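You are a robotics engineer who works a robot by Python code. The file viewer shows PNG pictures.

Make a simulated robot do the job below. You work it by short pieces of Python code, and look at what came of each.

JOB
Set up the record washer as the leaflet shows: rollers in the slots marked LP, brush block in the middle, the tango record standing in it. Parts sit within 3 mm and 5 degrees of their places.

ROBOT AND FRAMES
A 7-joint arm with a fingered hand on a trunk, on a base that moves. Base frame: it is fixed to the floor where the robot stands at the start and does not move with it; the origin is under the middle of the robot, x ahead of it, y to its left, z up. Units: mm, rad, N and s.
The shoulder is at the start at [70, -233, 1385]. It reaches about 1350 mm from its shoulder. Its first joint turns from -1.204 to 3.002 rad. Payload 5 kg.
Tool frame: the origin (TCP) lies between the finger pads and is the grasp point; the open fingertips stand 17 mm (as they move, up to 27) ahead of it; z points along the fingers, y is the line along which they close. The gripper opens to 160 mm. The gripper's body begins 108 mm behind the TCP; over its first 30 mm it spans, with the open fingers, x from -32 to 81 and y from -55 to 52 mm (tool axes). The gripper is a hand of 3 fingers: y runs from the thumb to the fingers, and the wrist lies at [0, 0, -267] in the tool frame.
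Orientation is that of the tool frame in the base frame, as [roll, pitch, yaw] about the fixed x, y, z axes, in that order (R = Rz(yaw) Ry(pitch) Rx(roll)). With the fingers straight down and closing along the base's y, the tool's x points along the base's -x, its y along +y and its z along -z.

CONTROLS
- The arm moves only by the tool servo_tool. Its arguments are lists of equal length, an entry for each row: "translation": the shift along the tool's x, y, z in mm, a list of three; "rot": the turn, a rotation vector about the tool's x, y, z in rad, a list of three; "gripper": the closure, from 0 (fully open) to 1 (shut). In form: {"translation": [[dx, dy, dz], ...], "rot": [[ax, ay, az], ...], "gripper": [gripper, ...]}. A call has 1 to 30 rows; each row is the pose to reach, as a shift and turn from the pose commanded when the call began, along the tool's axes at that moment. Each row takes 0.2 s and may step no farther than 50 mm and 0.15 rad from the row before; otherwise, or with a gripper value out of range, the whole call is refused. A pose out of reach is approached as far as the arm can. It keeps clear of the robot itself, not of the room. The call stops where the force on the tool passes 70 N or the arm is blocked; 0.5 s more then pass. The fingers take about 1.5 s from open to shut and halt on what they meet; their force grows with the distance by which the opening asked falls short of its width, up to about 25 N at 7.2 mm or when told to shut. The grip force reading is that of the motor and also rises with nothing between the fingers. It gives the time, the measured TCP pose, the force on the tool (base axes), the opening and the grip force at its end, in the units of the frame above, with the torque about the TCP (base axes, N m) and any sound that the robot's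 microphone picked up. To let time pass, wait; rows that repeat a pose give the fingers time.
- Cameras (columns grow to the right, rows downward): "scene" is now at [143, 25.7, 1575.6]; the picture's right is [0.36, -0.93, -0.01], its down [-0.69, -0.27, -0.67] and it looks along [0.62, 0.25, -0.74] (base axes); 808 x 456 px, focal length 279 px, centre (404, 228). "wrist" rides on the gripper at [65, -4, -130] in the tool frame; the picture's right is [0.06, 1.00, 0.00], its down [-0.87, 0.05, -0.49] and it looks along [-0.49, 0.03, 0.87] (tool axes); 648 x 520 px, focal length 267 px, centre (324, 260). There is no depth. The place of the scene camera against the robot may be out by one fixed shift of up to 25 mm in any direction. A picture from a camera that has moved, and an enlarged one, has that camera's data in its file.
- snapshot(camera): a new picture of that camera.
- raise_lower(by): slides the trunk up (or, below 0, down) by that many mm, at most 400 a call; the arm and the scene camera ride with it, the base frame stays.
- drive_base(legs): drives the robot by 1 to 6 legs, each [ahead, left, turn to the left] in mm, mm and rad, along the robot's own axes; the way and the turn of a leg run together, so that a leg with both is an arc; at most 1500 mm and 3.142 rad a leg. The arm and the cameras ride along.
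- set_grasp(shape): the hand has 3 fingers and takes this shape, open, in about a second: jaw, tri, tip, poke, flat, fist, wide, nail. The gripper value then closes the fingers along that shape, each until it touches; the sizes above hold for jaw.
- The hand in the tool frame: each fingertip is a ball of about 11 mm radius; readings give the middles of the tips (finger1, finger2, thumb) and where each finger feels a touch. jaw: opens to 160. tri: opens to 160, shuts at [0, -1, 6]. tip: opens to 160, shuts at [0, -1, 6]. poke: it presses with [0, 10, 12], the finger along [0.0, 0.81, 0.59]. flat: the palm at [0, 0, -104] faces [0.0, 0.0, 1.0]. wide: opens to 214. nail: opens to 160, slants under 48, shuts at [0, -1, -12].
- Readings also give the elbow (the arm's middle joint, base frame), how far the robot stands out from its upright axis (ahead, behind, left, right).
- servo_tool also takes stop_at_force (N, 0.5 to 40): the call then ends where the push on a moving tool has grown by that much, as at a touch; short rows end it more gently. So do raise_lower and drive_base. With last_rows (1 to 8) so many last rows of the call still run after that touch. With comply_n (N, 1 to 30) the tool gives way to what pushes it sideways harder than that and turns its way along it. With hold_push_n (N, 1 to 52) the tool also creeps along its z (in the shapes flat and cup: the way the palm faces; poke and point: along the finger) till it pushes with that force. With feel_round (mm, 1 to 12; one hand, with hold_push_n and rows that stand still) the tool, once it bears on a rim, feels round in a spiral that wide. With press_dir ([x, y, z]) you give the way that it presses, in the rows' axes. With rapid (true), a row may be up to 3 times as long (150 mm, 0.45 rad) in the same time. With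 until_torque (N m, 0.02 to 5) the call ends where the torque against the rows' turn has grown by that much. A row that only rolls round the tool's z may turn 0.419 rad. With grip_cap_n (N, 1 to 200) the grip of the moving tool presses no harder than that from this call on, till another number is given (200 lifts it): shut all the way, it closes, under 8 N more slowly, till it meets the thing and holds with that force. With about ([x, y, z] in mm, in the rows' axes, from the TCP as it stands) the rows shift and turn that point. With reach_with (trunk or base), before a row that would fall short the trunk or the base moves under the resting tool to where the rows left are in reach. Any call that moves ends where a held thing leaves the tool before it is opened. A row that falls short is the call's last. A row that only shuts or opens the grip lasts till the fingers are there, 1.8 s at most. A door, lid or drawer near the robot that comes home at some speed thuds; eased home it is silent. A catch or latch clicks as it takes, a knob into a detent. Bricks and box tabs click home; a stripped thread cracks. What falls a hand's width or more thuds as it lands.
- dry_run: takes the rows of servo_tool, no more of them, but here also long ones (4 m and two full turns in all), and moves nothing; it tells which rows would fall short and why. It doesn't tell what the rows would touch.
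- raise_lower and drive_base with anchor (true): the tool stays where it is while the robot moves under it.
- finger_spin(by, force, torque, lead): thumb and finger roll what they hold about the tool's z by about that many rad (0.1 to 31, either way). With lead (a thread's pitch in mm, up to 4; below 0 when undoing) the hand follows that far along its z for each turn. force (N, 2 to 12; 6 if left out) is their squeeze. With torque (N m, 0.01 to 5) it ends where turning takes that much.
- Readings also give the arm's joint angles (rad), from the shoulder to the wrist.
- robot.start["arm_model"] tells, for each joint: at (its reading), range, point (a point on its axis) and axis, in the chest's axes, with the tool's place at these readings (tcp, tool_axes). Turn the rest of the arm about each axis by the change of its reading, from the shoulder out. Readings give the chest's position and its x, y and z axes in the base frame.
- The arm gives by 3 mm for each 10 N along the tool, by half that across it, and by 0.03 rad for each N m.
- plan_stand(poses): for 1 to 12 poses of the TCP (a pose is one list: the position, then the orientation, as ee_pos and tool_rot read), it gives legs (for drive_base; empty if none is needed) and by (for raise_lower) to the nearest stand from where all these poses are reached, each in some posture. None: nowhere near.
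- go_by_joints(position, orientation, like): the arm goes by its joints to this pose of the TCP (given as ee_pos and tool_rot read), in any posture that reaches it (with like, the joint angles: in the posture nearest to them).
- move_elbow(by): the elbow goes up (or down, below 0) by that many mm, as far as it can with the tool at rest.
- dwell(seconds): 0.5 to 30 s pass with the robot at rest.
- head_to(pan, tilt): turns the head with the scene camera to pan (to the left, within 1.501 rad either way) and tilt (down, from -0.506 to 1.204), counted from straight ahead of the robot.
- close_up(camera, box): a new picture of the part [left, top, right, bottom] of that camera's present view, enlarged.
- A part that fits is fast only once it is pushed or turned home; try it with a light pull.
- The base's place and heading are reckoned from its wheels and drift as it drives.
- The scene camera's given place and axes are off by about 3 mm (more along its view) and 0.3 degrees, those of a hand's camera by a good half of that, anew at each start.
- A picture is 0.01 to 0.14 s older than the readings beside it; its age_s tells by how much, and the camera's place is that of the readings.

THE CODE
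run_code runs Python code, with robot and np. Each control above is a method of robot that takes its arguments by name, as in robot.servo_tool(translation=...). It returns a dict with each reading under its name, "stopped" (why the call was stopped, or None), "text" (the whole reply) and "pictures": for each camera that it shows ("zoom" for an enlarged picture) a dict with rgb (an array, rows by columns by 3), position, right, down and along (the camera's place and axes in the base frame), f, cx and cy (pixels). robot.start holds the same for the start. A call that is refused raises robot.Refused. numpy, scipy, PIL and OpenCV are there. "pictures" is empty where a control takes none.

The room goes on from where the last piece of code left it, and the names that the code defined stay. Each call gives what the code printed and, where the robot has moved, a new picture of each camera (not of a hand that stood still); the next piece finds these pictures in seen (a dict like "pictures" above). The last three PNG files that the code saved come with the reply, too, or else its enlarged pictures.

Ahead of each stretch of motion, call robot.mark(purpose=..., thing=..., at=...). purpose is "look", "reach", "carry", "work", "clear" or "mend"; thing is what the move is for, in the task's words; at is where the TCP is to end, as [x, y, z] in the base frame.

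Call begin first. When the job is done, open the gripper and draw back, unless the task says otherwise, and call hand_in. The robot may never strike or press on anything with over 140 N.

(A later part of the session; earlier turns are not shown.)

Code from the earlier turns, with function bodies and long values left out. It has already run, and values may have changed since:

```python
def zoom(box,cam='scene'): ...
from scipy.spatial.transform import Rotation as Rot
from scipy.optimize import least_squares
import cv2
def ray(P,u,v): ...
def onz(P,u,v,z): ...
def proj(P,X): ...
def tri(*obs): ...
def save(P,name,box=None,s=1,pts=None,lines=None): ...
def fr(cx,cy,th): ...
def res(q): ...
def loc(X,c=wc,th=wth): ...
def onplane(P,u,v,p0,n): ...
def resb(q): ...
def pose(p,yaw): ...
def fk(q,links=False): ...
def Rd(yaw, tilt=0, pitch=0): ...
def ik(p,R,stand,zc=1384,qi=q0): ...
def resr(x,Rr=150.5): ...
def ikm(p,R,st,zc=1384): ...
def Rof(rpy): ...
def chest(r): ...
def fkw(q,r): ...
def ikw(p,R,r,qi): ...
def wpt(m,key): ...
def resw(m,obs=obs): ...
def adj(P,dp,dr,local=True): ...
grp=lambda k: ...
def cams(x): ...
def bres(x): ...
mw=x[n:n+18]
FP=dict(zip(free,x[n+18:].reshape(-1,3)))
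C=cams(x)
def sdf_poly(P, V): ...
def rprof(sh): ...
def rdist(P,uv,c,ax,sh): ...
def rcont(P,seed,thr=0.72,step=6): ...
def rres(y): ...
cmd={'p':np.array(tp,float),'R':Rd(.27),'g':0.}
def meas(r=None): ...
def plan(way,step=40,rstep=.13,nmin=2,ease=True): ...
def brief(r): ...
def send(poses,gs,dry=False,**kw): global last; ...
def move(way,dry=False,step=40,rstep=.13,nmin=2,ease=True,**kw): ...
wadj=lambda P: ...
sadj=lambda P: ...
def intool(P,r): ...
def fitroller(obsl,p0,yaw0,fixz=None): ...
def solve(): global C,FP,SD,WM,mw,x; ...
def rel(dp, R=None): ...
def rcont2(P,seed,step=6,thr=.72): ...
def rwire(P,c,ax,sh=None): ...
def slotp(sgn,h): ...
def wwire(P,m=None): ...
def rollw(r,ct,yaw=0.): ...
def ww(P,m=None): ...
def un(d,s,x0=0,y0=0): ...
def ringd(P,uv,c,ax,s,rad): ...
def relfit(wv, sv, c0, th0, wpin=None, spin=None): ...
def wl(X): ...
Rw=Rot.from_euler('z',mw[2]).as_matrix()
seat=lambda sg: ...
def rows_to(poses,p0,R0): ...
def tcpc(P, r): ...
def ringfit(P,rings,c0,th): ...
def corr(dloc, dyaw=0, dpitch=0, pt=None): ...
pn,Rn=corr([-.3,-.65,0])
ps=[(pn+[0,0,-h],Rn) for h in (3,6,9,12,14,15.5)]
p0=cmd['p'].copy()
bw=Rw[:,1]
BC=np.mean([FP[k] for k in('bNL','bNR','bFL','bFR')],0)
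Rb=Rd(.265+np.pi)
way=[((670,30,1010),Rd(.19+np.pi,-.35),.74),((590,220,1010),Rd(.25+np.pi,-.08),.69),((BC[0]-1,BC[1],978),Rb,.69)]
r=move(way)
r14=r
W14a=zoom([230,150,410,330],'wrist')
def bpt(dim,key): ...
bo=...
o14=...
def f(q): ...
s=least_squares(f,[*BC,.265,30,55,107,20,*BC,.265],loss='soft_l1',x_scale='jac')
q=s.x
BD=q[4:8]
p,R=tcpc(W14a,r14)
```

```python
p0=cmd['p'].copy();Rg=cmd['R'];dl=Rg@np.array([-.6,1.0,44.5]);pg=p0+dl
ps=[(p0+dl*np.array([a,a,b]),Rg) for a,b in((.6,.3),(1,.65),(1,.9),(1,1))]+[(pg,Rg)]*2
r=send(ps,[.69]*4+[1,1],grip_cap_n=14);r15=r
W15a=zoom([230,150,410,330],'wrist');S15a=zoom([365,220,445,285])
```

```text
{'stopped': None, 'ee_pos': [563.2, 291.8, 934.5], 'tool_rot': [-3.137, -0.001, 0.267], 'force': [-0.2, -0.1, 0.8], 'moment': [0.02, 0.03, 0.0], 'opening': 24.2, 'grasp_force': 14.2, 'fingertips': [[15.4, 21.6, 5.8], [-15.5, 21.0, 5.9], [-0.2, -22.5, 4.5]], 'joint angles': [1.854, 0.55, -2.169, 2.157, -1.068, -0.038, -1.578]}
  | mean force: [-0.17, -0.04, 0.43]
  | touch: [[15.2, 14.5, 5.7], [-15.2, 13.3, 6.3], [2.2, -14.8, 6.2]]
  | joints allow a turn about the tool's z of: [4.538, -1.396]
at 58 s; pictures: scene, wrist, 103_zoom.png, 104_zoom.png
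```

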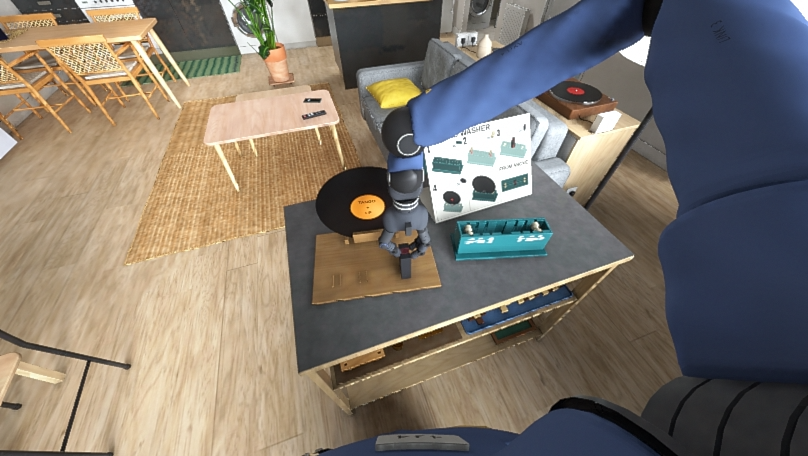

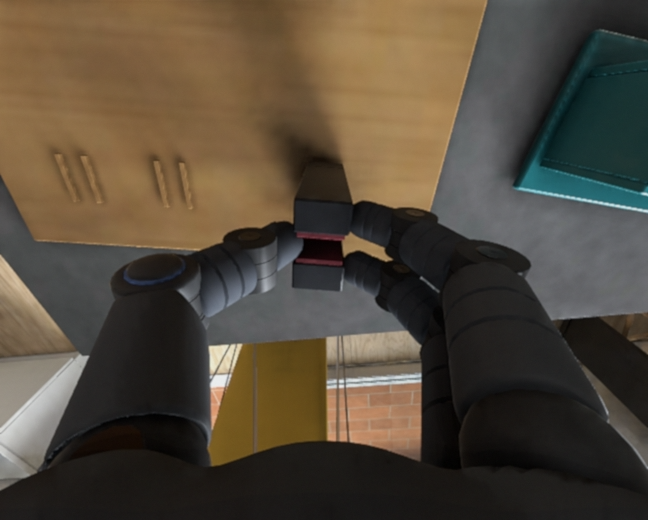

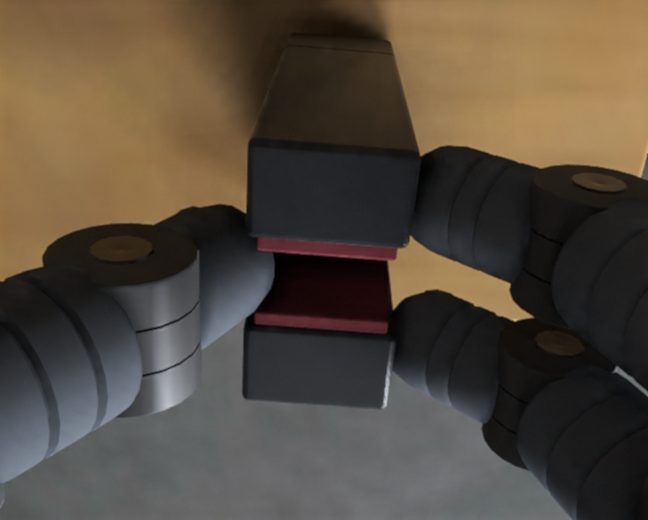

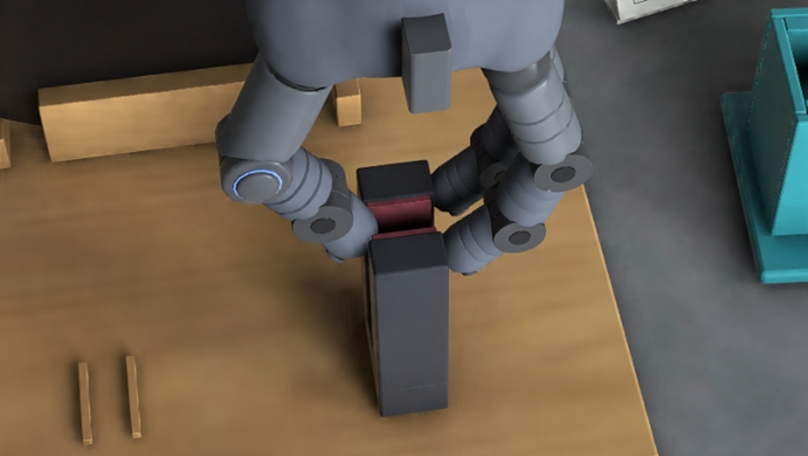

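```python
cmd['p'],cmd['R']=tcpc(W15a,r15)
cb=np.array([0.,-.5,103.])
Rb2=Rot.from_euler('z',mw[2]-.267).as_matrix()@cmd['R']
ph=fr(*mw[:3])((0,0,mw[3]+14))-Rb2@cb;print(ph)
Rmid=Rot.from_euler('z',-.05).as_matrix()@cmd['R']
way=[(cmd['p']+[0,0,40],cmd['R']),((580,230,1050),Rmid),((660,70,1068),Rb2),(ph+[-3,6,18],Rb2),(ph,Rb2)]
move(way,dry=True,step=32)
robot.mark(purpose='carry',thing='brush block',at=(ph-[0,0,95]).tolist())
r=move(way,step=32);r16=r
W16a=zoom([240,120,400,250],'wrist');W16b=zoom([160,110,480,310],'wrist');S16a=zoom([455,180,545,250])
```

```text
[ 703.15   -4.79 1032.42]
16 rows: every row is in reach
fingertips at the last pose, as now bent (base frame): [[717.0, -24.0, 1028.0], [688.0, -28.0, 1028.0], [695.0, 18.0, 1030.0]]
{'stopped': None, 'ee_pos': [699.0, -4.7, 1034.9], 'tool_rot': [-3.141, 0.004, 0.168], 'force': [0.5, -0.2, -1.2], 'moment': [-0.02, -0.01, 0.02], 'opening': 23.5, 'grasp_force': 14.1, 'fingertips': [[15.4, 21.6, 5.8], [-15.5, 21.0, 5.9], [-0.2, -22.5, 4.5]], 'joint angles': [2.143, 1.086, -2.3, 2.028, -1.274, 0.134, -2.138]}
  | touch: [[15.4, 13.3, 5.6], [-15.3, 13.1, 6.1], [0.8, -14.5, 6.4]]
  | joints allow a turn about the tool's z of: [5.061, -0.873]
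at 62 s; pictures: scene, wrist, 108_zoom.png, 109_zoom.png, 110_zoom.png
```

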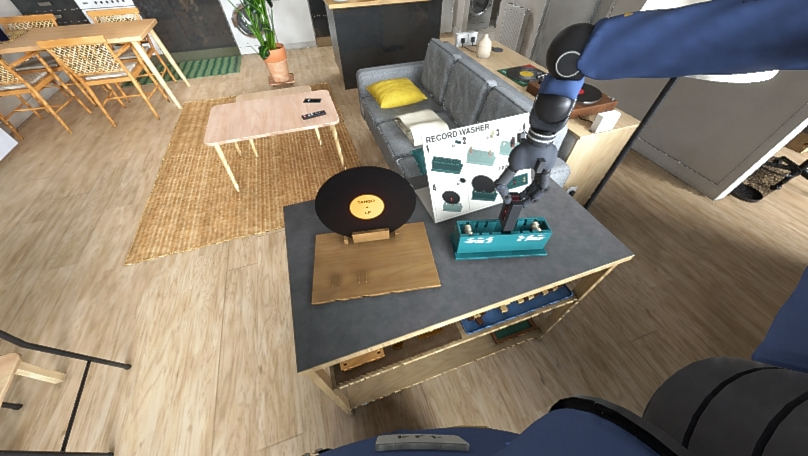

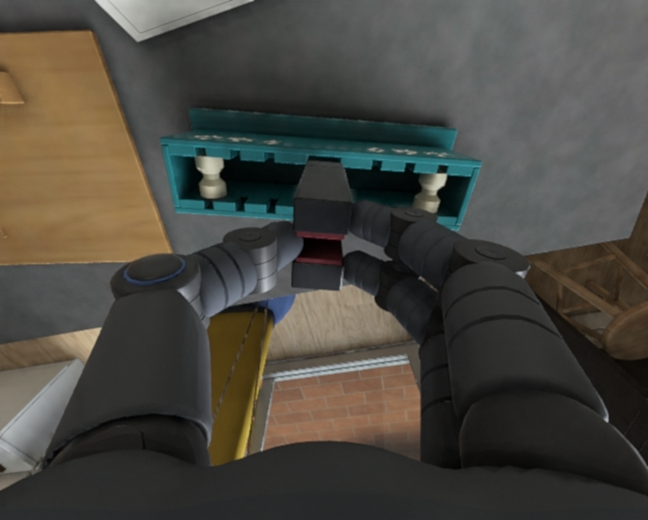

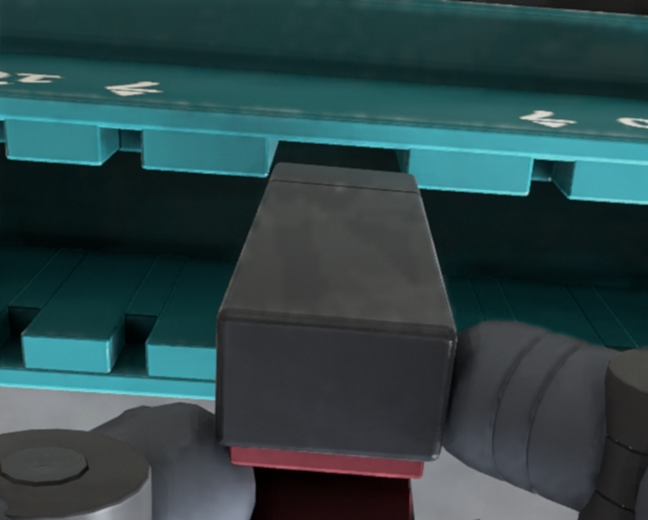

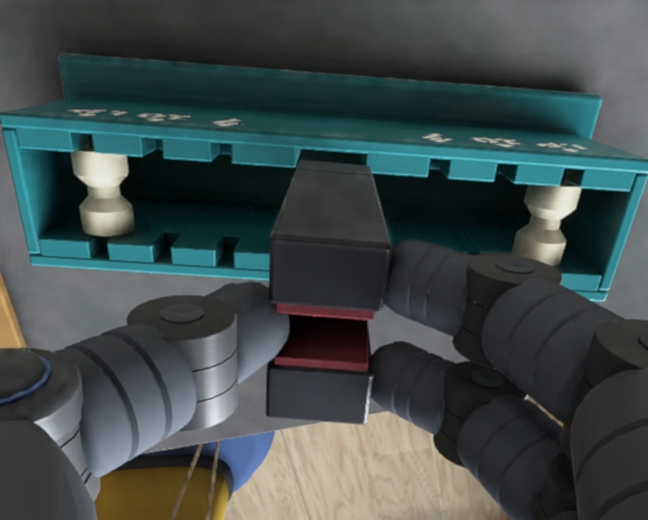

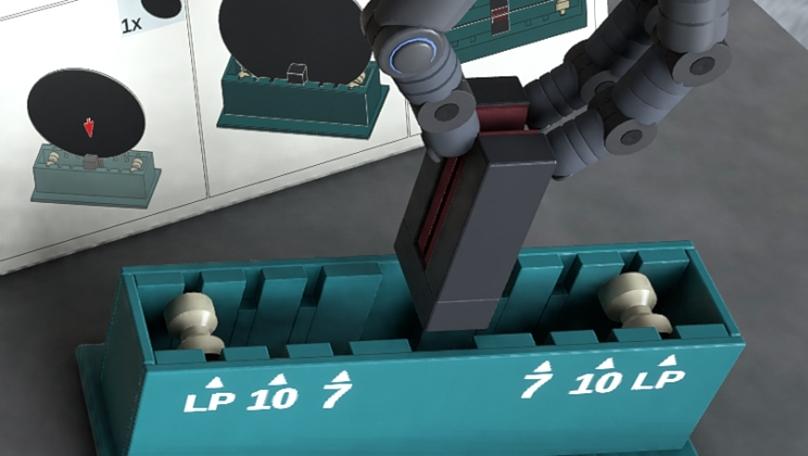

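```python
def brushfit(wv,sv,c0):
    def cam(z): return [adj(wadj(P),z[:3],z[3:6]) for P,_,_ in wv],[adj(sadj(P),z[6:9],z[9:12]) for P,_,_ in sv]
    def f(z):
        cw,cs=cam(z);Rb=Rw@Rot.from_rotvec(z[15:18]).as_matrix();R=[];dim=BD+np.r_[z[18],z[18],z[19],0]
        for Q,(P,o,ob) in zip(cw+cs,wv+sv):
            R+=[proj(Q,wpt(mw,k))-uv for k,uv in o.items()]
            R+=[proj(Q,z[12:15]+Rb@(bpt(dim,k)+[0,0,dim[2]]))-uv for k,uv in ob.items()]
        R+=[z[:3]/3,z[3:6]/.004,z[6:9]/4,z[9:12]/.003,[z[18]/.4,z[19]/.7]]
        return np.concatenate(R)
    s=least_squares(f,np.r_[np.zeros(12),c0,0,0,0,0,0],loss='soft_l1',x_scale='jac');z=s.x
    print('wrist corr',z[:3],z[3:6]*1e3,'scene corr',z[6:9],z[9:12]*1e3,'ddim',z[18:],'res',np.abs(s.fun).mean())
    sd=np.sqrt(np.diag(np.linalg.inv(s.jac.T@s.jac)))
    print('foot',wl(z[12:15]),'+-',sd[12:15],'rot mrad',z[15:18]*1e3,'+-',sd[15:18]*1e3)
    return z,cam(z)
def bwire(P,z):
    Rb=Rw@Rot.from_rotvec(z[15:18]).as_matrix();X=lambda k:z[12:15]+Rb@(bpt(BD,k)+[0,0,BD[2]])
    return [proj(P,[X((a,b,t)) for a,b in((2,1),(2,-1),(-2,-1),(-2,1),(2,1))]) for t in(0,1)]+[proj(P,[X((a,b,0)),X((a,b,1))]) for a in(2,-2) for b in(1,-1)]
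oa={('f',8):(268,176),('f',9):(142,167),('f',10):(102,164),('f',11):(7,157),('f',6):(528,195),('f',5):(568,198),('n',9):(146,345),('n',10):(109,342),('n',11):(22,337)}
ba={(2,1,0):(275,163),(2,-1,0):(414,174),(2,1,1):(217,319),(2,-1,1):(458,339),(1,1,1):(216,444),(1,-1,1):(439,461)}
ob={('f',15):(20,147),('f',14):(73,150),('f',13):(96,152),('f',12):(142,155),('f',1):(582,187),('f',0):(628,191),('f',2):(560,185),('f',3):(514,183),('f',4):(494,181),('n',15):(40,239),('n',14):(89,242),('n',13):(107,243),('N',1):(30,264)}
bb={(-2,1,1):(267,417),(-2,-1,1):(365,423),(-1,1,1):(267,365),(-1,-1,1):(372,374)}
oS={('n',15):(155,350),('n',14):(204,349),('n',13):(224,347),('n',12):(266,346),('n',11):(286,345),('n',10):(329,343),('n',9):(349,342),('n',8):(407,339),('n',7):(474,336),('n',6):(530,333),('n',5):(551,332),('n',4):(592,330),('n',3):(613,329),('n',2):(654,327),('n',1):(674,326),('n',0):(723,324),('N',1):(146,368),('N',-1):(745,342),('F',1):(121,267),('F',-1):(692,241),('f',8):(383,274),('f',9):(324,278)}
bS={(-2,1,1):(489,165),(-2,-1,1):(557,161),(-2,1,0):(424,331),(-2,-1,0):(489,328),(2,-1,1):(516,76),(2,1,0):(394,247)}
zb,(cwb,csb)=brushfit([(W16a,oa,ba),(W16b,ob,bb)],[(S16a,oS,bS)],fr(*mw[:3])((0,0,mw[3]+14)))
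_=brushfit([(W16a,oa,ba),(W16b,ob,bb)],[],fr(*mw[:3])((0,0,mw[3]+14)))
save(W16a,'a.png',s=1.5,lines=ww(cwb[0])+bwire(cwb[0],zb));save(S16a,'c.png',box=(330,60,630,370),s=3,lines=ww(csb[0])+bwire(csb[0],zb))
```

```text
wrist corr [ 0.6  -3.11 -3.2 ] [ 0.24  1.68 -1.59] scene corr [ 2.96  0.45 -1.4 ] [ 0.26 -0.76  0.55] ddim [0.16 0.15] res 0.6778971644204846
foot [-1.03 -1.27 14.1 ] +- [0.18 0.21 0.39] rot mrad [-13.13  -3.8   -7.66] +- [3.08 3.25 4.32]
wrist corr [ 0.94 -2.82 -3.13] [ 1.4   0.5  -1.98] scene corr [-0.  0. -0.] [0. 0. 0.] ddim [ 0.11 -0.03] res 0.6074402487276347
foot [-0.82 -1.02 14.7 ] +- [0.41 0.26 1.35] rot mrad [ -9.17  -5.47 -14.05] +- [3.64 5.03 5.61]
at 62 s; pictures: a.png, c.png
```

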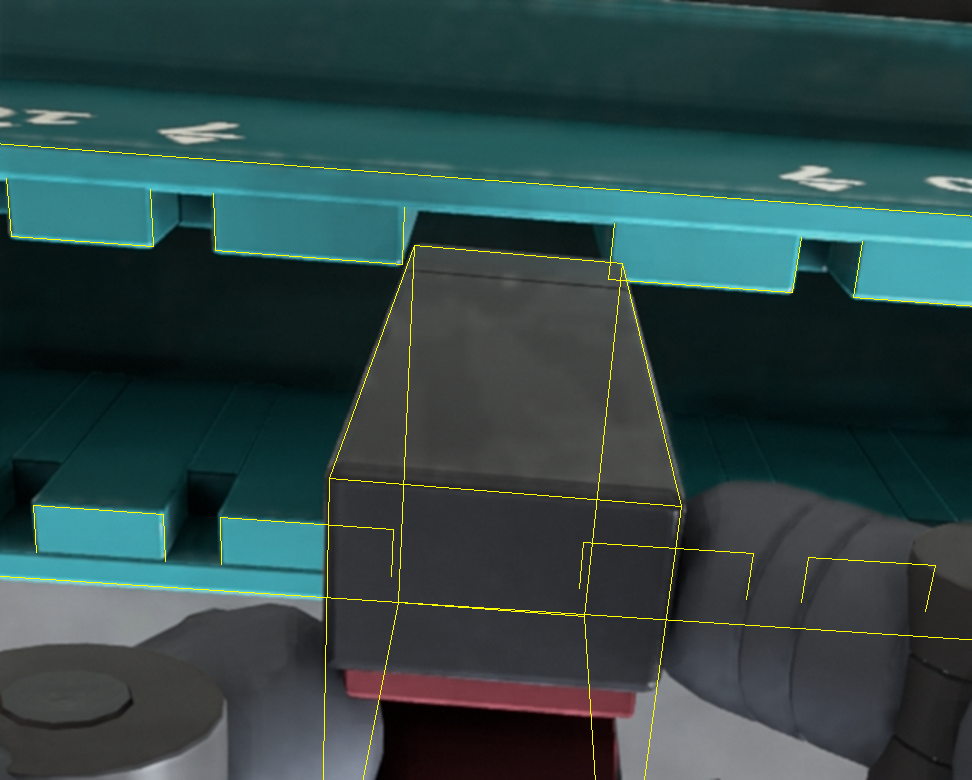

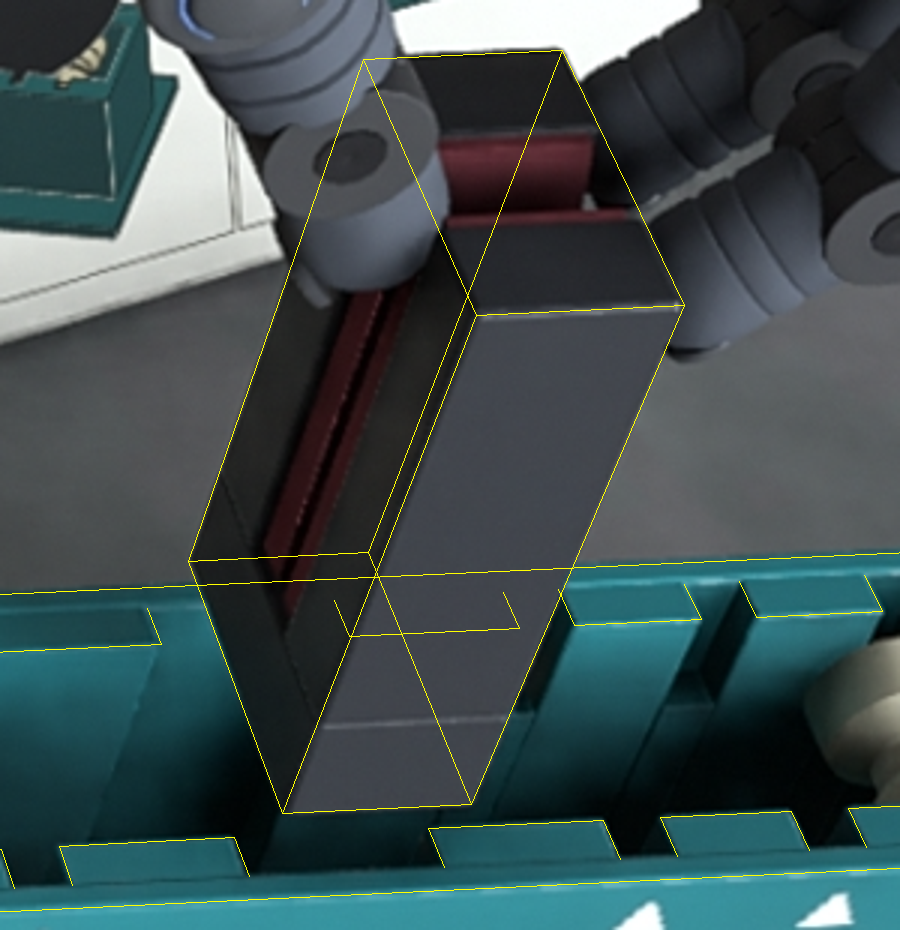

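```python
Rn=Rot.from_rotvec(Rw@np.array([.011,.004,.009])).as_matrix()@cmd['R']
pn=cmd['p']+cmd['R']@cb+Rw@np.array([1.0,1.2,0])-Rn@cb
ps=[(pn+[0,0,-h],Rn) for h in (4,8,11,13,15,17,20,24,28)]
r=send(ps,[1]*len(ps),stop_at_force=3);r17=r
W17a=zoom([240,120,400,250],'wrist');S17a=zoom([455,180,545,250])
```

```text
{'stopped': None, 'ee_pos': [699.6, -5.8, 1006.5], 'tool_rot': [-3.132, 0.004, 0.167], 'force': [-1.3, -0.3, -1.6], 'moment': [0.01, 0.0, -0.01], 'opening': 23.4, 'grasp_force': 14.0, 'fingertips': [[15.4, 21.6, 5.8], [-15.5, 21.0, 5.9], [-0.2, -22.5, 4.5]], 'joint angles': [2.089, 1.091, -2.295, 2.014, -1.236, 0.103, -2.149]}
  | touch: [[14.8, 12.5, 5.8], [-14.7, 12.2, 6.3], [1.1, -14.7, 6.9]]
  | joints allow a turn about the tool's z of: [5.061, -0.873]
at 64 s; pictures: scene, wrist, 113_zoom.png, 114_zoom.png
```

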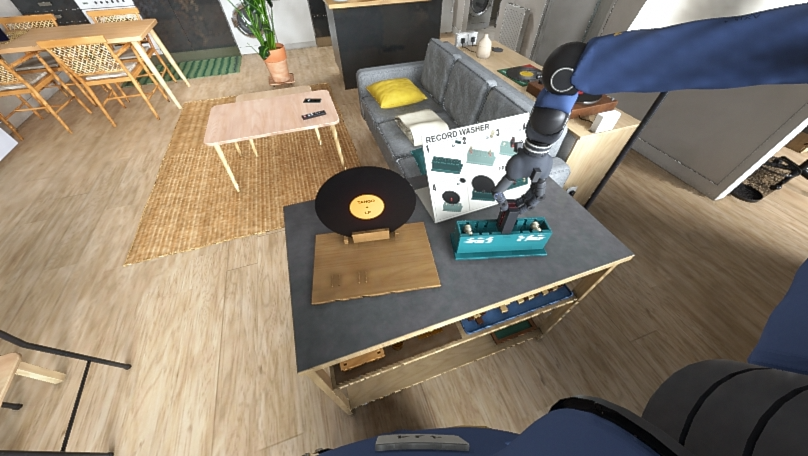

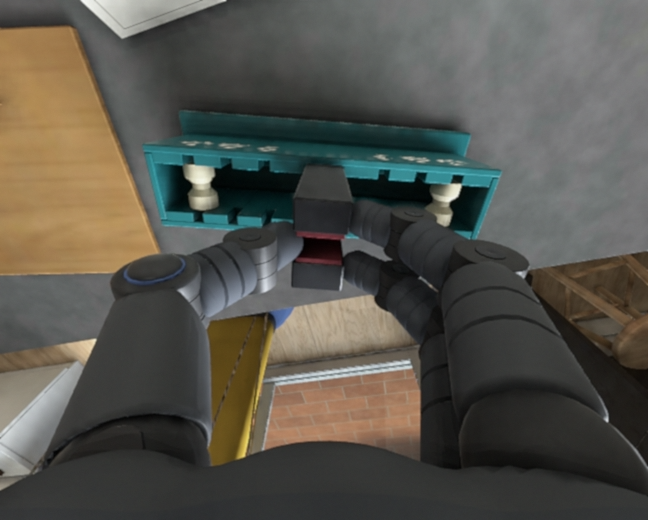

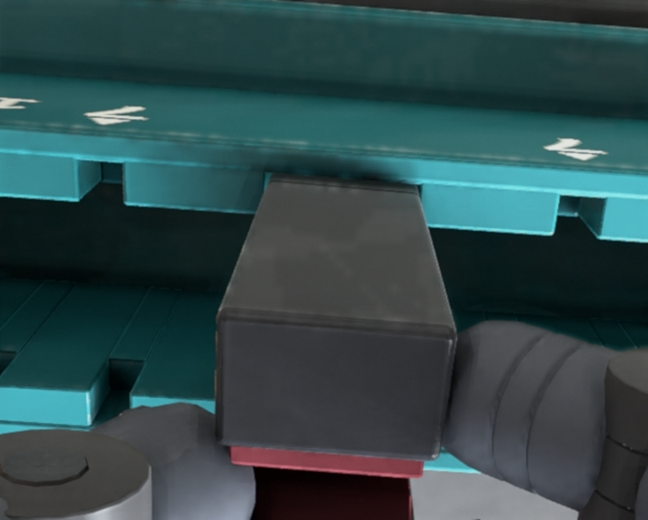

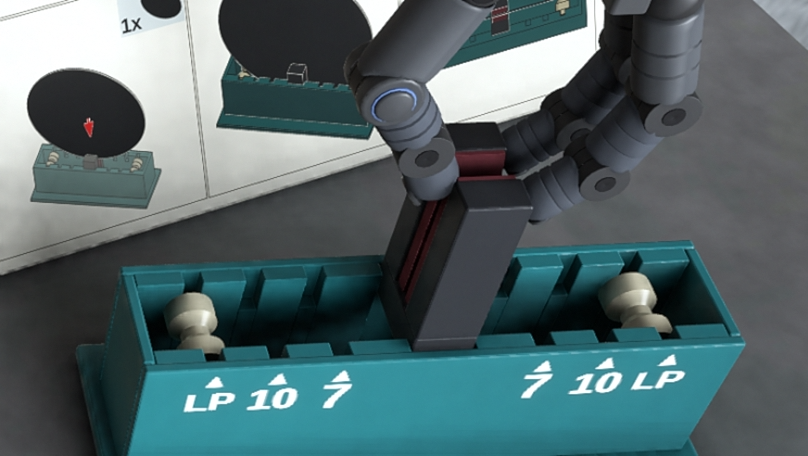

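```python
p0=cmd['p'].copy();Rn=cmd['R']
ps=[(p0+[0,0,-h],Rn) for h in (10,20,30,40,50,57,61,63.5,65.5,67.5,69.5,71.5)]
r=send(ps,[1]*len(ps),stop_at_force=4);r18=r
W18a=zoom([220,150,420,320],'wrist');S18a=zoom([455,190,545,260])
```

```text
{'stopped': "stopped in row 12: the force on the tool changed by as much as was asked; the commanded pose now lies on the row's line, as far along as the tool got", 'ee_pos': [700.1, -4.4, 938.6], 'tool_rot': [-3.132, 0.004, 0.169], 'force': [1.0, -1.7, 0.7], 'moment': [-0.02, 0.01, 0.06], 'opening': 23.5, 'grasp_force': 13.9, 'fingertips': [[15.4, 21.6, 5.8], [-15.5, 21.0, 5.9], [-0.2, -22.5, 4.5]], 'joint angles': [1.925, 1.096, -2.231, 1.979, -1.19, 0.016, -2.173]}
  | touch: [[14.6, 13.6, 5.8], [-14.7, 13.3, 5.3], [2.1, -15.3, 6.0]]
  | joints allow a turn about the tool's z of: [5.236, -0.873]
  | stopped in row 12: the force on the tool changed by as much as was asked; the commanded pose now lies on the row's line, as far along as the tool got
at 68 s; pictures: scene, wrist, 117_zoom.png, 118_zoom.png
```

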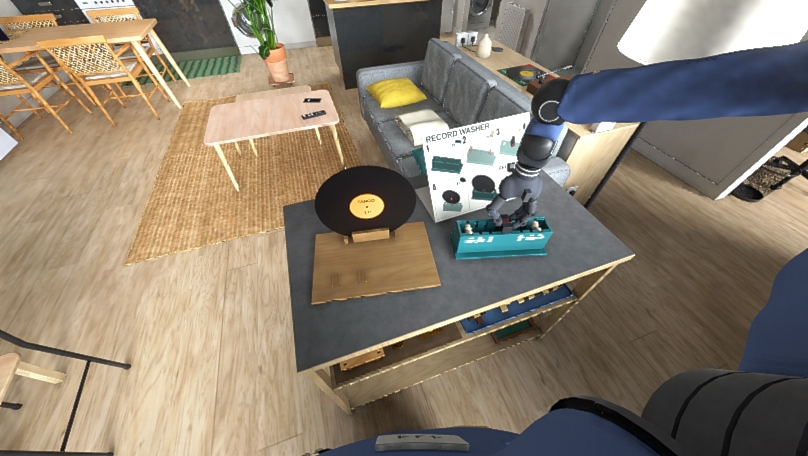

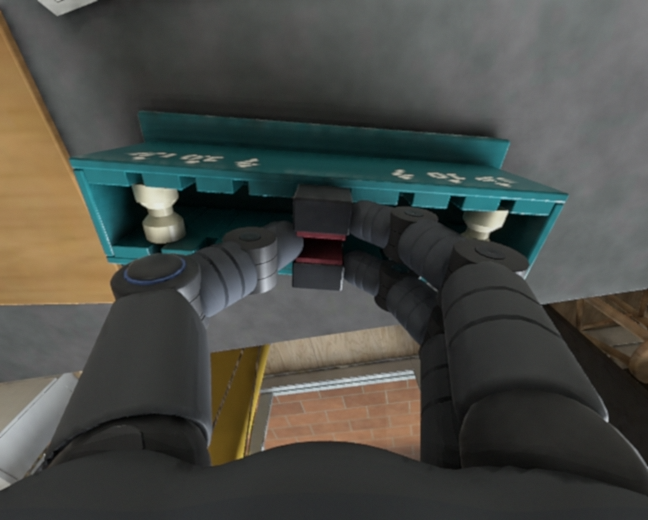

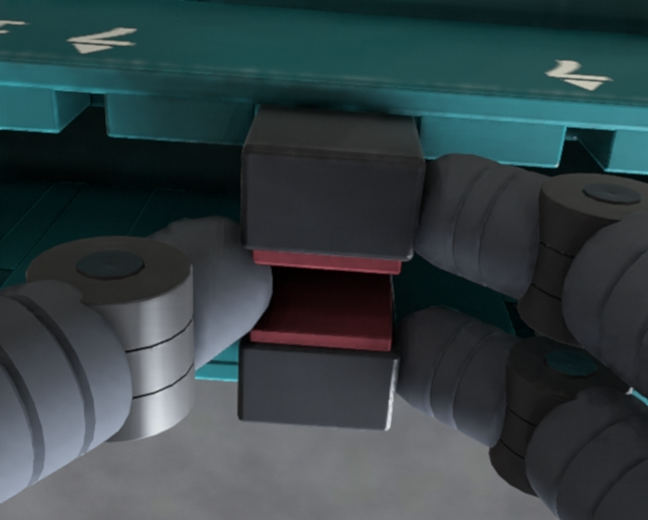

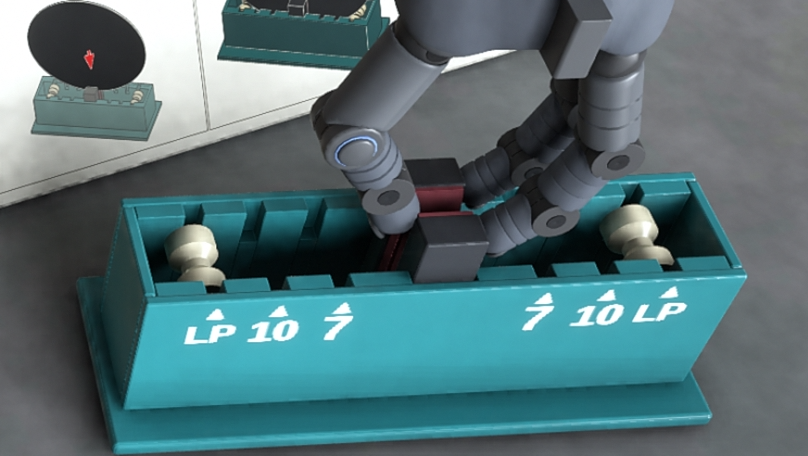

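```python
def edge_refine(P,uv,nrm,hw=6):
    g=P['rgb'].astype(np.float32).sum(2);out=[]
    t=np.arange(-hw,hw+.01,.25)
    for p,n in zip(uv,nrm):
        xs=(p[0]+t*n[0]).astype(np.float32);ys=(p[1]+t*n[1]).astype(np.float32)
        v=cv2.remap(g,xs[None],ys[None],cv2.INTER_LINEAR)[0];d=np.abs(np.gradient(cv2.GaussianBlur(v[None],(0,0),2)[0]));k=d.argmax()
        out.append((*(p+t[k]*n),d[k]))
    return np.array(out)
def disc(q,rad,ang):
    n=np.array([np.cos(q[3])*np.cos(q[4]),np.sin(q[3])*np.cos(q[4]),np.sin(q[4])]);e1=np.cross([0,0,1.],n);e1/=np.linalg.norm(e1);e2=np.cross(n,e1)
    return q[:3]+rad*(np.outer(np.sin(ang),e1)+np.outer(np.cos(ang),e2)),n   # ang 0 = top, + = left
def circ_pts(P,q,rad,ang,hw=6,thr=4):
    uv=proj(P,disc(q,rad,ang)[0]);tn=proj(P,disc(q,rad,ang+.01)[0])-uv;tn/=np.linalg.norm(tn,axis=1)[:,None]
    h,w=P['rgb'].shape[:2];ok=(uv[:,0]>8)&(uv[:,0]<w-8)&(uv[:,1]>8)&(uv[:,1]<h-8)
    e=edge_refine(P,uv[ok],np.c_[tn[ok,1],-tn[ok,0]],hw);return e[e[:,2]>thr,:2]
def circ_res(P,uv,q,rad):
    n=disc(q,1,np.zeros(1))[1];return np.array([np.linalg.norm(onplane(P,u,v,q[:3],n)-q[:3])-rad for u,v in uv])
qr=np.r_[FP['hole'],.265,0.01,150,50]
for it in range(2):
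    O=[]
    for k,a0,a1 in(('Zr',-2.5,2.5),('S1r',-2.5,2.5),('W2e',-2.5,-.1)):
        O.append((C[k],circ_pts(C[k],qr,qr[5],np.linspace(a0,a1,50),8),5));O.append((C[k],circ_pts(C[k],qr,qr[6],np.linspace(-3.1,3.1,30),6),6))
    s=least_squares(lambda q:np.concatenate([circ_res(P,uv,q,q[i]) for P,uv,i in O]),qr,loss='soft_l1',f_scale=.3,x_scale='jac');qr=s.x
print(qr,qr[3:5],np.abs(s.fun).mean())
RT=disc(qr,qr[5],np.zeros(1))[0][0];print('top',RT)
Rr0=Rd(qr[3]+np.pi/2);Rr1=Rd(mw[2]+np.pi/2)
wayR=[((698,0,1000),cmd['R'],.7),((685,70,1110),Rd(2.9),.72),((672,220,1185),Rd(2.3),.75),((678,385,1190),Rr0,.75),(RT+[0,0,32],Rr0,.75)]
seq=[w[:2] for w in wayR]+[(RT+[0,0,-20],Rr0),(RT+[0,0,60],Rr0),((670,250,1250),Rd(.22+np.pi/2)),((700,-4,1255),Rr1),((700,-4,1140),Rr1)]
T,Q=rows_to(seq,cmd['p'],cmd['R']);print(robot.dry_run(translation=T,rot=Q,gripper=[1]*len(T))['text'])
```

```text
[680.26 416.2  981.66   0.27   0.01 149.24  49.98] [0.27 0.01] 0.4681728700831847
top [ 678.38  415.68 1130.88]
every row is in reach
fingertips at the last pose, as now bent (base frame): [[681.0, -23.0, 1133.0], [677.0, 7.0, 1133.0], [723.0, -1.0, 1135.0]]
at 68 s; pictures: scene, wrist
```

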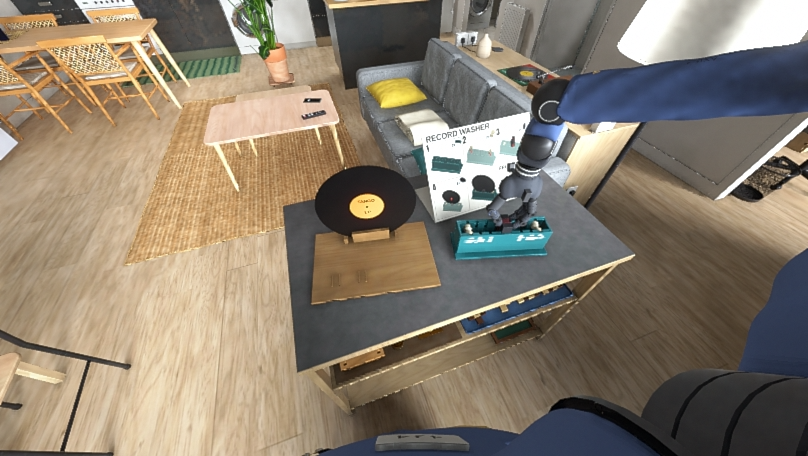

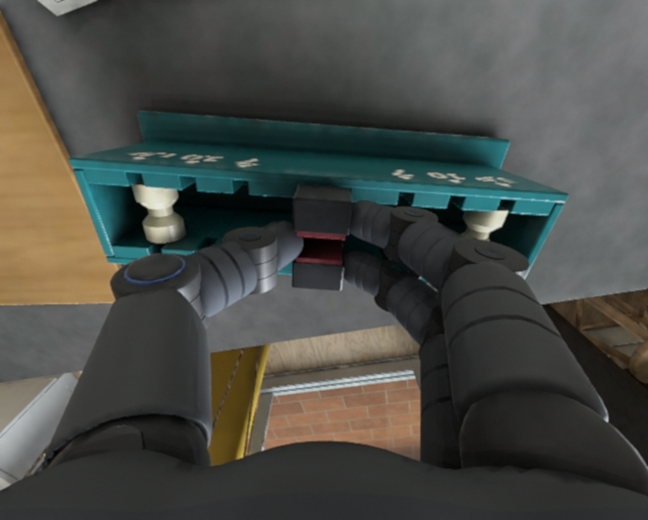

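```python
cmd['p'],_=tcpc(W18a,r18);cmd['R']=Rn
p0=cmd['p'].copy()
robot.mark(purpose='clear',thing='brush block',at=(p0+[0,0,45]).tolist())
r=send([(p0,Rn)]*2+[(p0+[0,0,12],Rn),(p0+[0,0,45],Rn)],[.78,.7,.7,.7])
wayR[0]=((694,10,1030),Rd(3.25),.7)
robot.mark(purpose='reach',thing='tango record',at=(RT+[0,0,-20]).tolist())
r=move(wayR);r19=r
W19a=zoom([230,120,410,400],'wrist');S19a=zoom([305,110,430,250]);S19b=zoom([455,190,560,265])
```

```text
{'stopped': None, 'ee_pos': [701.4, -3.7, 983.1], 'tool_rot': [-3.132, 0.004, 0.167], 'force': [0.2, 0.3, 0.4], 'moment': [0.01, 0.01, 0.0], 'opening': 47.3, 'grasp_force': 0.0, 'fingertips': [[14.7, 35.5, 6.8], [-15.1, 35.2, 6.0], [0.0, -35.7, 5.2]], 'joint angles': [1.995, 1.107, -2.217, 2.0, -1.251, 0.065, -2.161]}
  | joints allow a turn about the tool's z of: [5.236, -0.873]
{'stopped': None, 'ee_pos': [677.9, 416.0, 1159.1], 'tool_rot': [3.136, -0.009, -1.308], 'force': [-1.0, 1.1, -0.4], 'moment': [0.0, -0.03, 0.01], 'opening': 40.3, 'grasp_force': 0.0, 'fingertips': [[14.4, 31.7, 5.5], [-14.9, 30.0, 7.1], [-0.4, -32.1, 4.8]], 'joint angles': [2.087, 0.384, -2.019, 1.806, -1.234, 0.407, -0.15]}
  | joints allow a turn about the tool's z of: [3.142, -2.967]
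at 74 s; pictures: scene, wrist, 124_zoom.png, 125_zoom.png, 126_zoom.png
```

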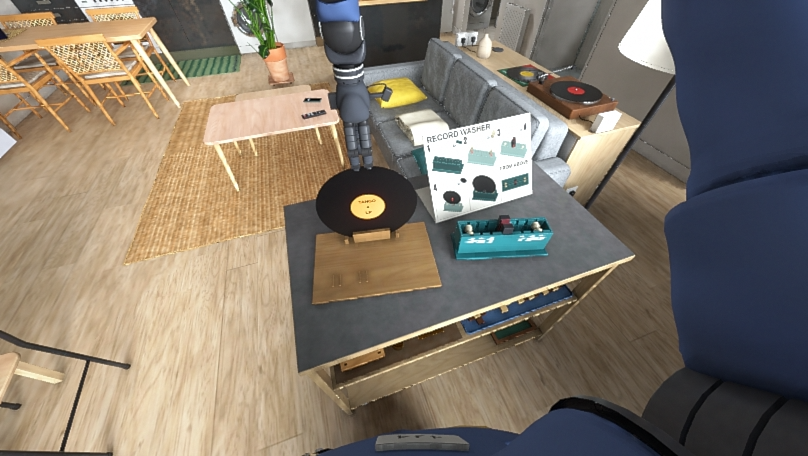

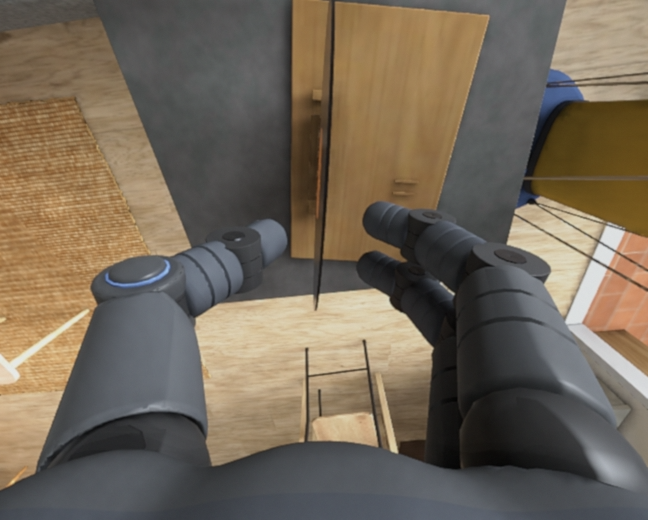

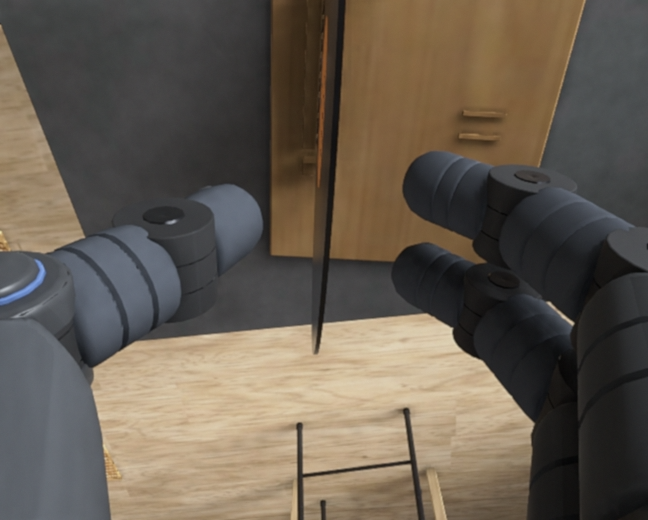

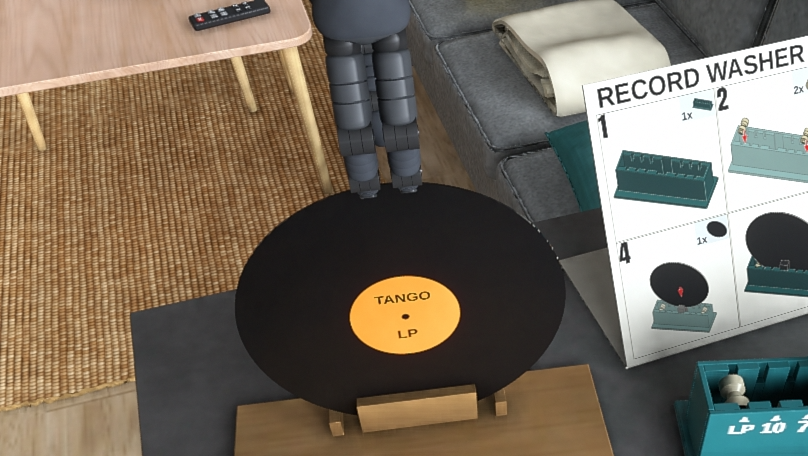

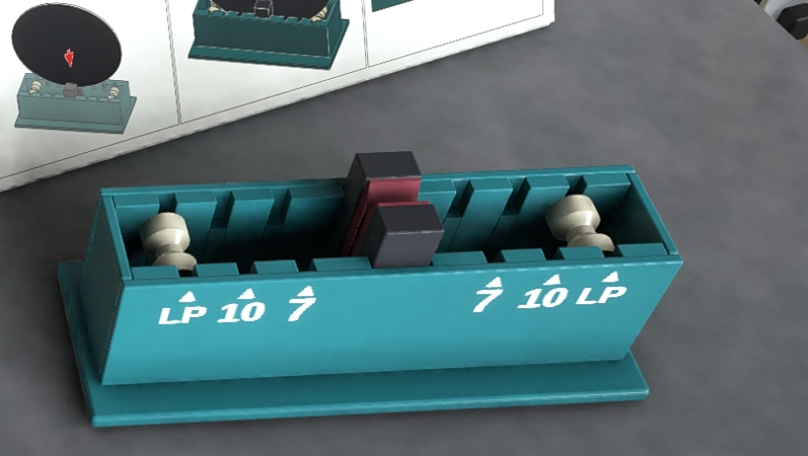

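```python
W19=seen['wrist'];W19b=zoom([275,150,385,260],'wrist');W19c=zoom([275,0,385,110],'wrist')
P=wadj(W19b);ang=np.linspace(-np.pi,np.pi,200)
for nm,Z in(('a.png',W19b),('b.png',W19c)):
    P=wadj(Z);save(Z,nm,s=1.3,lines=[proj(P,disc(qr,qr[5],ang)[0])])
p,R=tcpc(W19,r19);print(p,'top in tool',R.T@(RT-p),'normal',R.T@disc(qr,1,ang)[1]*1000)
```

```text
[ 677.7   413.96 1160.16] top in tool [-1.75 -1.27 29.26] normal [  -4.44 -999.82  -18.68]
at 74 s; pictures: a.png, b.png
```

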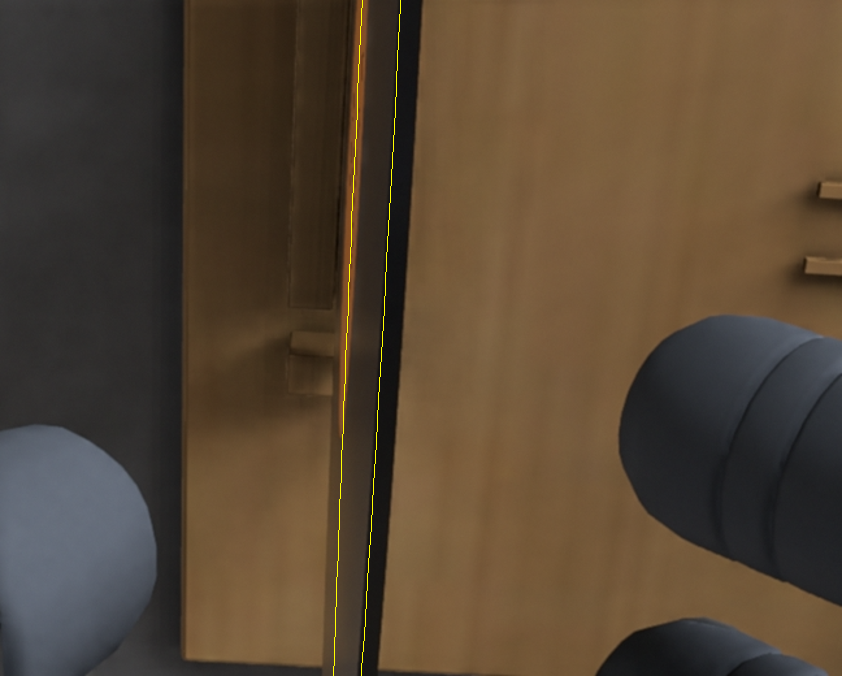

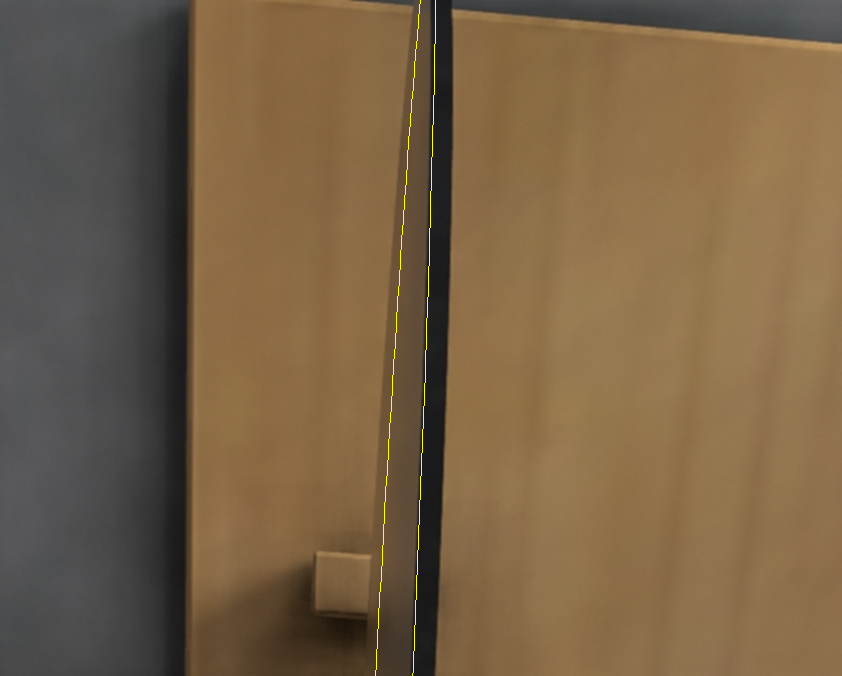

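```python
cmd['p'],cmd['R']=tcpc(W19,r19)
p0=cmd['p'].copy();Rg=cmd['R'];dl=Rg@np.array([-1.7,0,48]);pg=p0+dl
ps=[(p0+dl*np.array([a,a,b]),Rg) for a,b in((.6,.3),(1,.65),(1,.9),(1,1))]+[(pg,Rg)]*2
r=send(ps,[.75,.75,.78,.84,1,1],grip_cap_n=20);r20=r
W20a=zoom([230,120,410,400],'wrist');S20a=zoom([305,110,430,250])
```

```text
{'stopped': None, 'ee_pos': [676.9, 418.0, 1111.3], 'tool_rot': [3.137, -0.004, -1.304], 'force': [-0.1, -0.6, -0.1], 'moment': [0.01, -0.01, 0.02], 'opening': 0.0, 'grasp_force': 20.3, 'fingertips': [[15.0, 10.1, 5.7], [-14.3, 10.0, 5.6], [0.7, -8.8, 4.6]], 'joint angles': [2.037, 0.377, -2.046, 1.812, -1.194, 0.349, -0.136]}
  | mean force: [0.13, -0.22, 0.48]
  | touch: [[14.9, 1.6, 4.8], [-14.5, 1.6, 5.9], [0.0, -1.3, 4.0]]
  | joints allow a turn about the tool's z of: [3.142, -2.967]
at 77 s; pictures: scene, wrist, 131_zoom.png, 132_zoom.png
```

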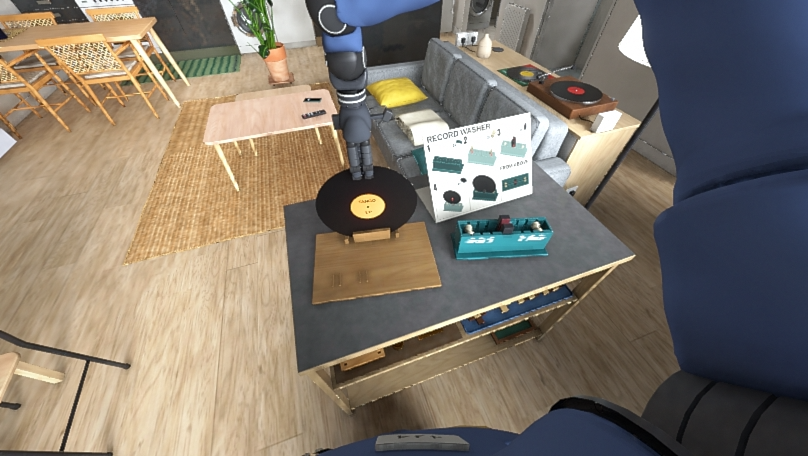

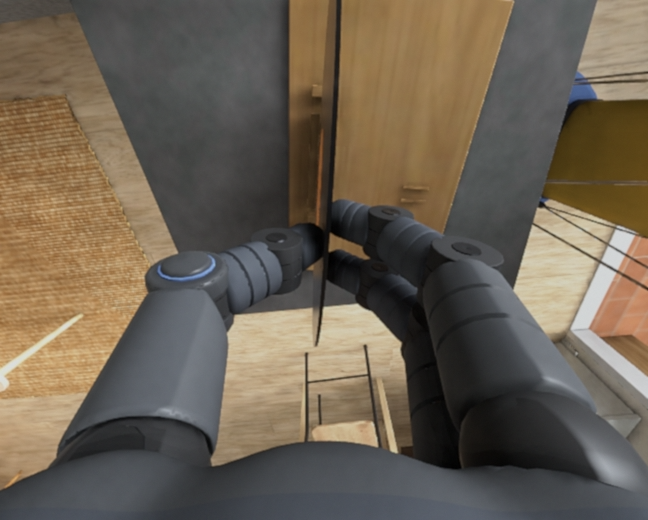

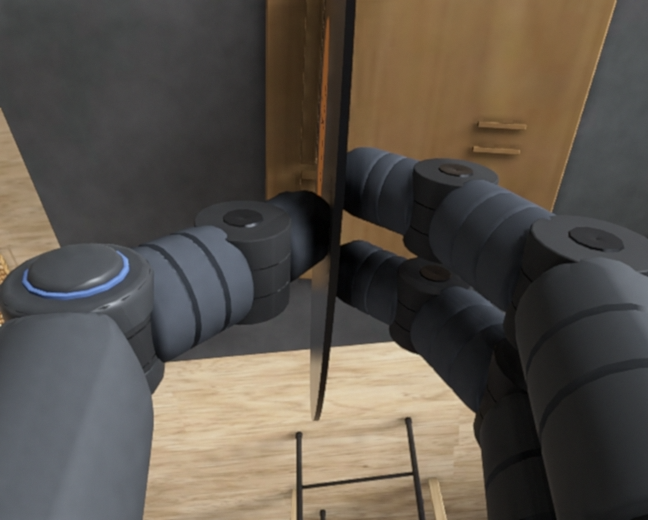

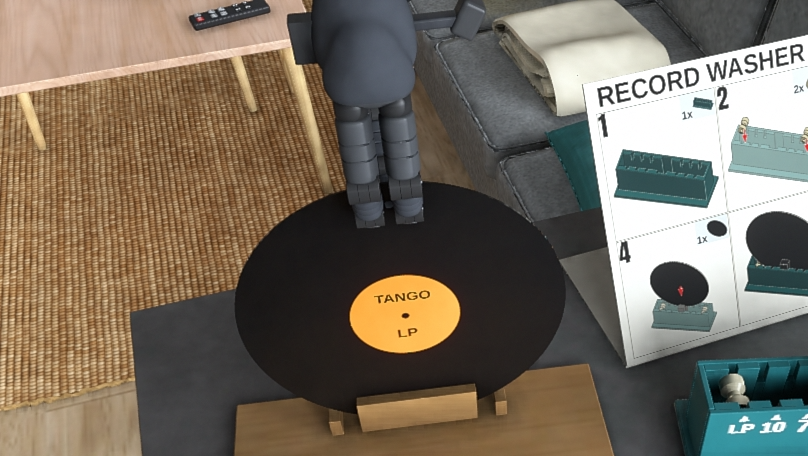

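```python
p0=cmd['p'].copy();Rg=cmd['R']
robot.mark(purpose='carry',thing='tango record',at=[701,-4,1141])
Rr1=Rd(mw[2]+np.pi/2);ph=np.array([701.0,-4.0,1243.])
lift=[(p0+[0,0,h],Rg) for h in (5,15,30,48)]
sv=dict(cmd);cmd['p']=lift[-1][0]
ps,gs=plan([(p0+[0,-12,85],Rg),((682,310,1240),Rd(.24+np.pi/2)),((692,120,1256),Rd(.185+np.pi/2)),(ph+[0,12,6],Rr1),(ph,Rr1)],step=30)
cmd.update(sv);ps=lift+ps;print(len(ps))
send(ps,[1]*len(ps),dry=True)
r=send(ps,[1]*len(ps));r21=r
W21a=zoom([250,60,400,260],'wrist');S21a=zoom([440,95,590,265]);S21b=zoom([455,190,560,265])
```

```text
22
22 rows: every row is in reach
fingertips at the last pose, as now bent (base frame): [[695.0, -18.0, 1234.0], [690.0, 12.0, 1234.0], [711.0, 0.0, 1236.0]]
{'stopped': None, 'ee_pos': [702.7, -1.6, 1240.3], 'tool_rot': [-3.141, 0.002, -1.402], 'force': [0.5, -0.4, -0.3], 'moment': [0.0, 0.02, 0.0], 'opening': 0.0, 'grasp_force': 20.3, 'fingertips': [[15.0, 10.1, 5.7], [-14.3, 10.0, 5.6], [0.7, -8.8, 4.6]], 'joint angles': [2.538, 0.983, -2.402, 1.991, -1.407, 0.443, -0.602]}
  | touch: [[14.9, 2.5, 5.4], [-15.7, 1.3, 4.4], [0.0, -1.3, 3.8]]
  | joints allow a turn about the tool's z of: [3.491, -2.269]
at 82 s; pictures: scene, wrist, 136_zoom.png, 137_zoom.png, 138_zoom.png
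```

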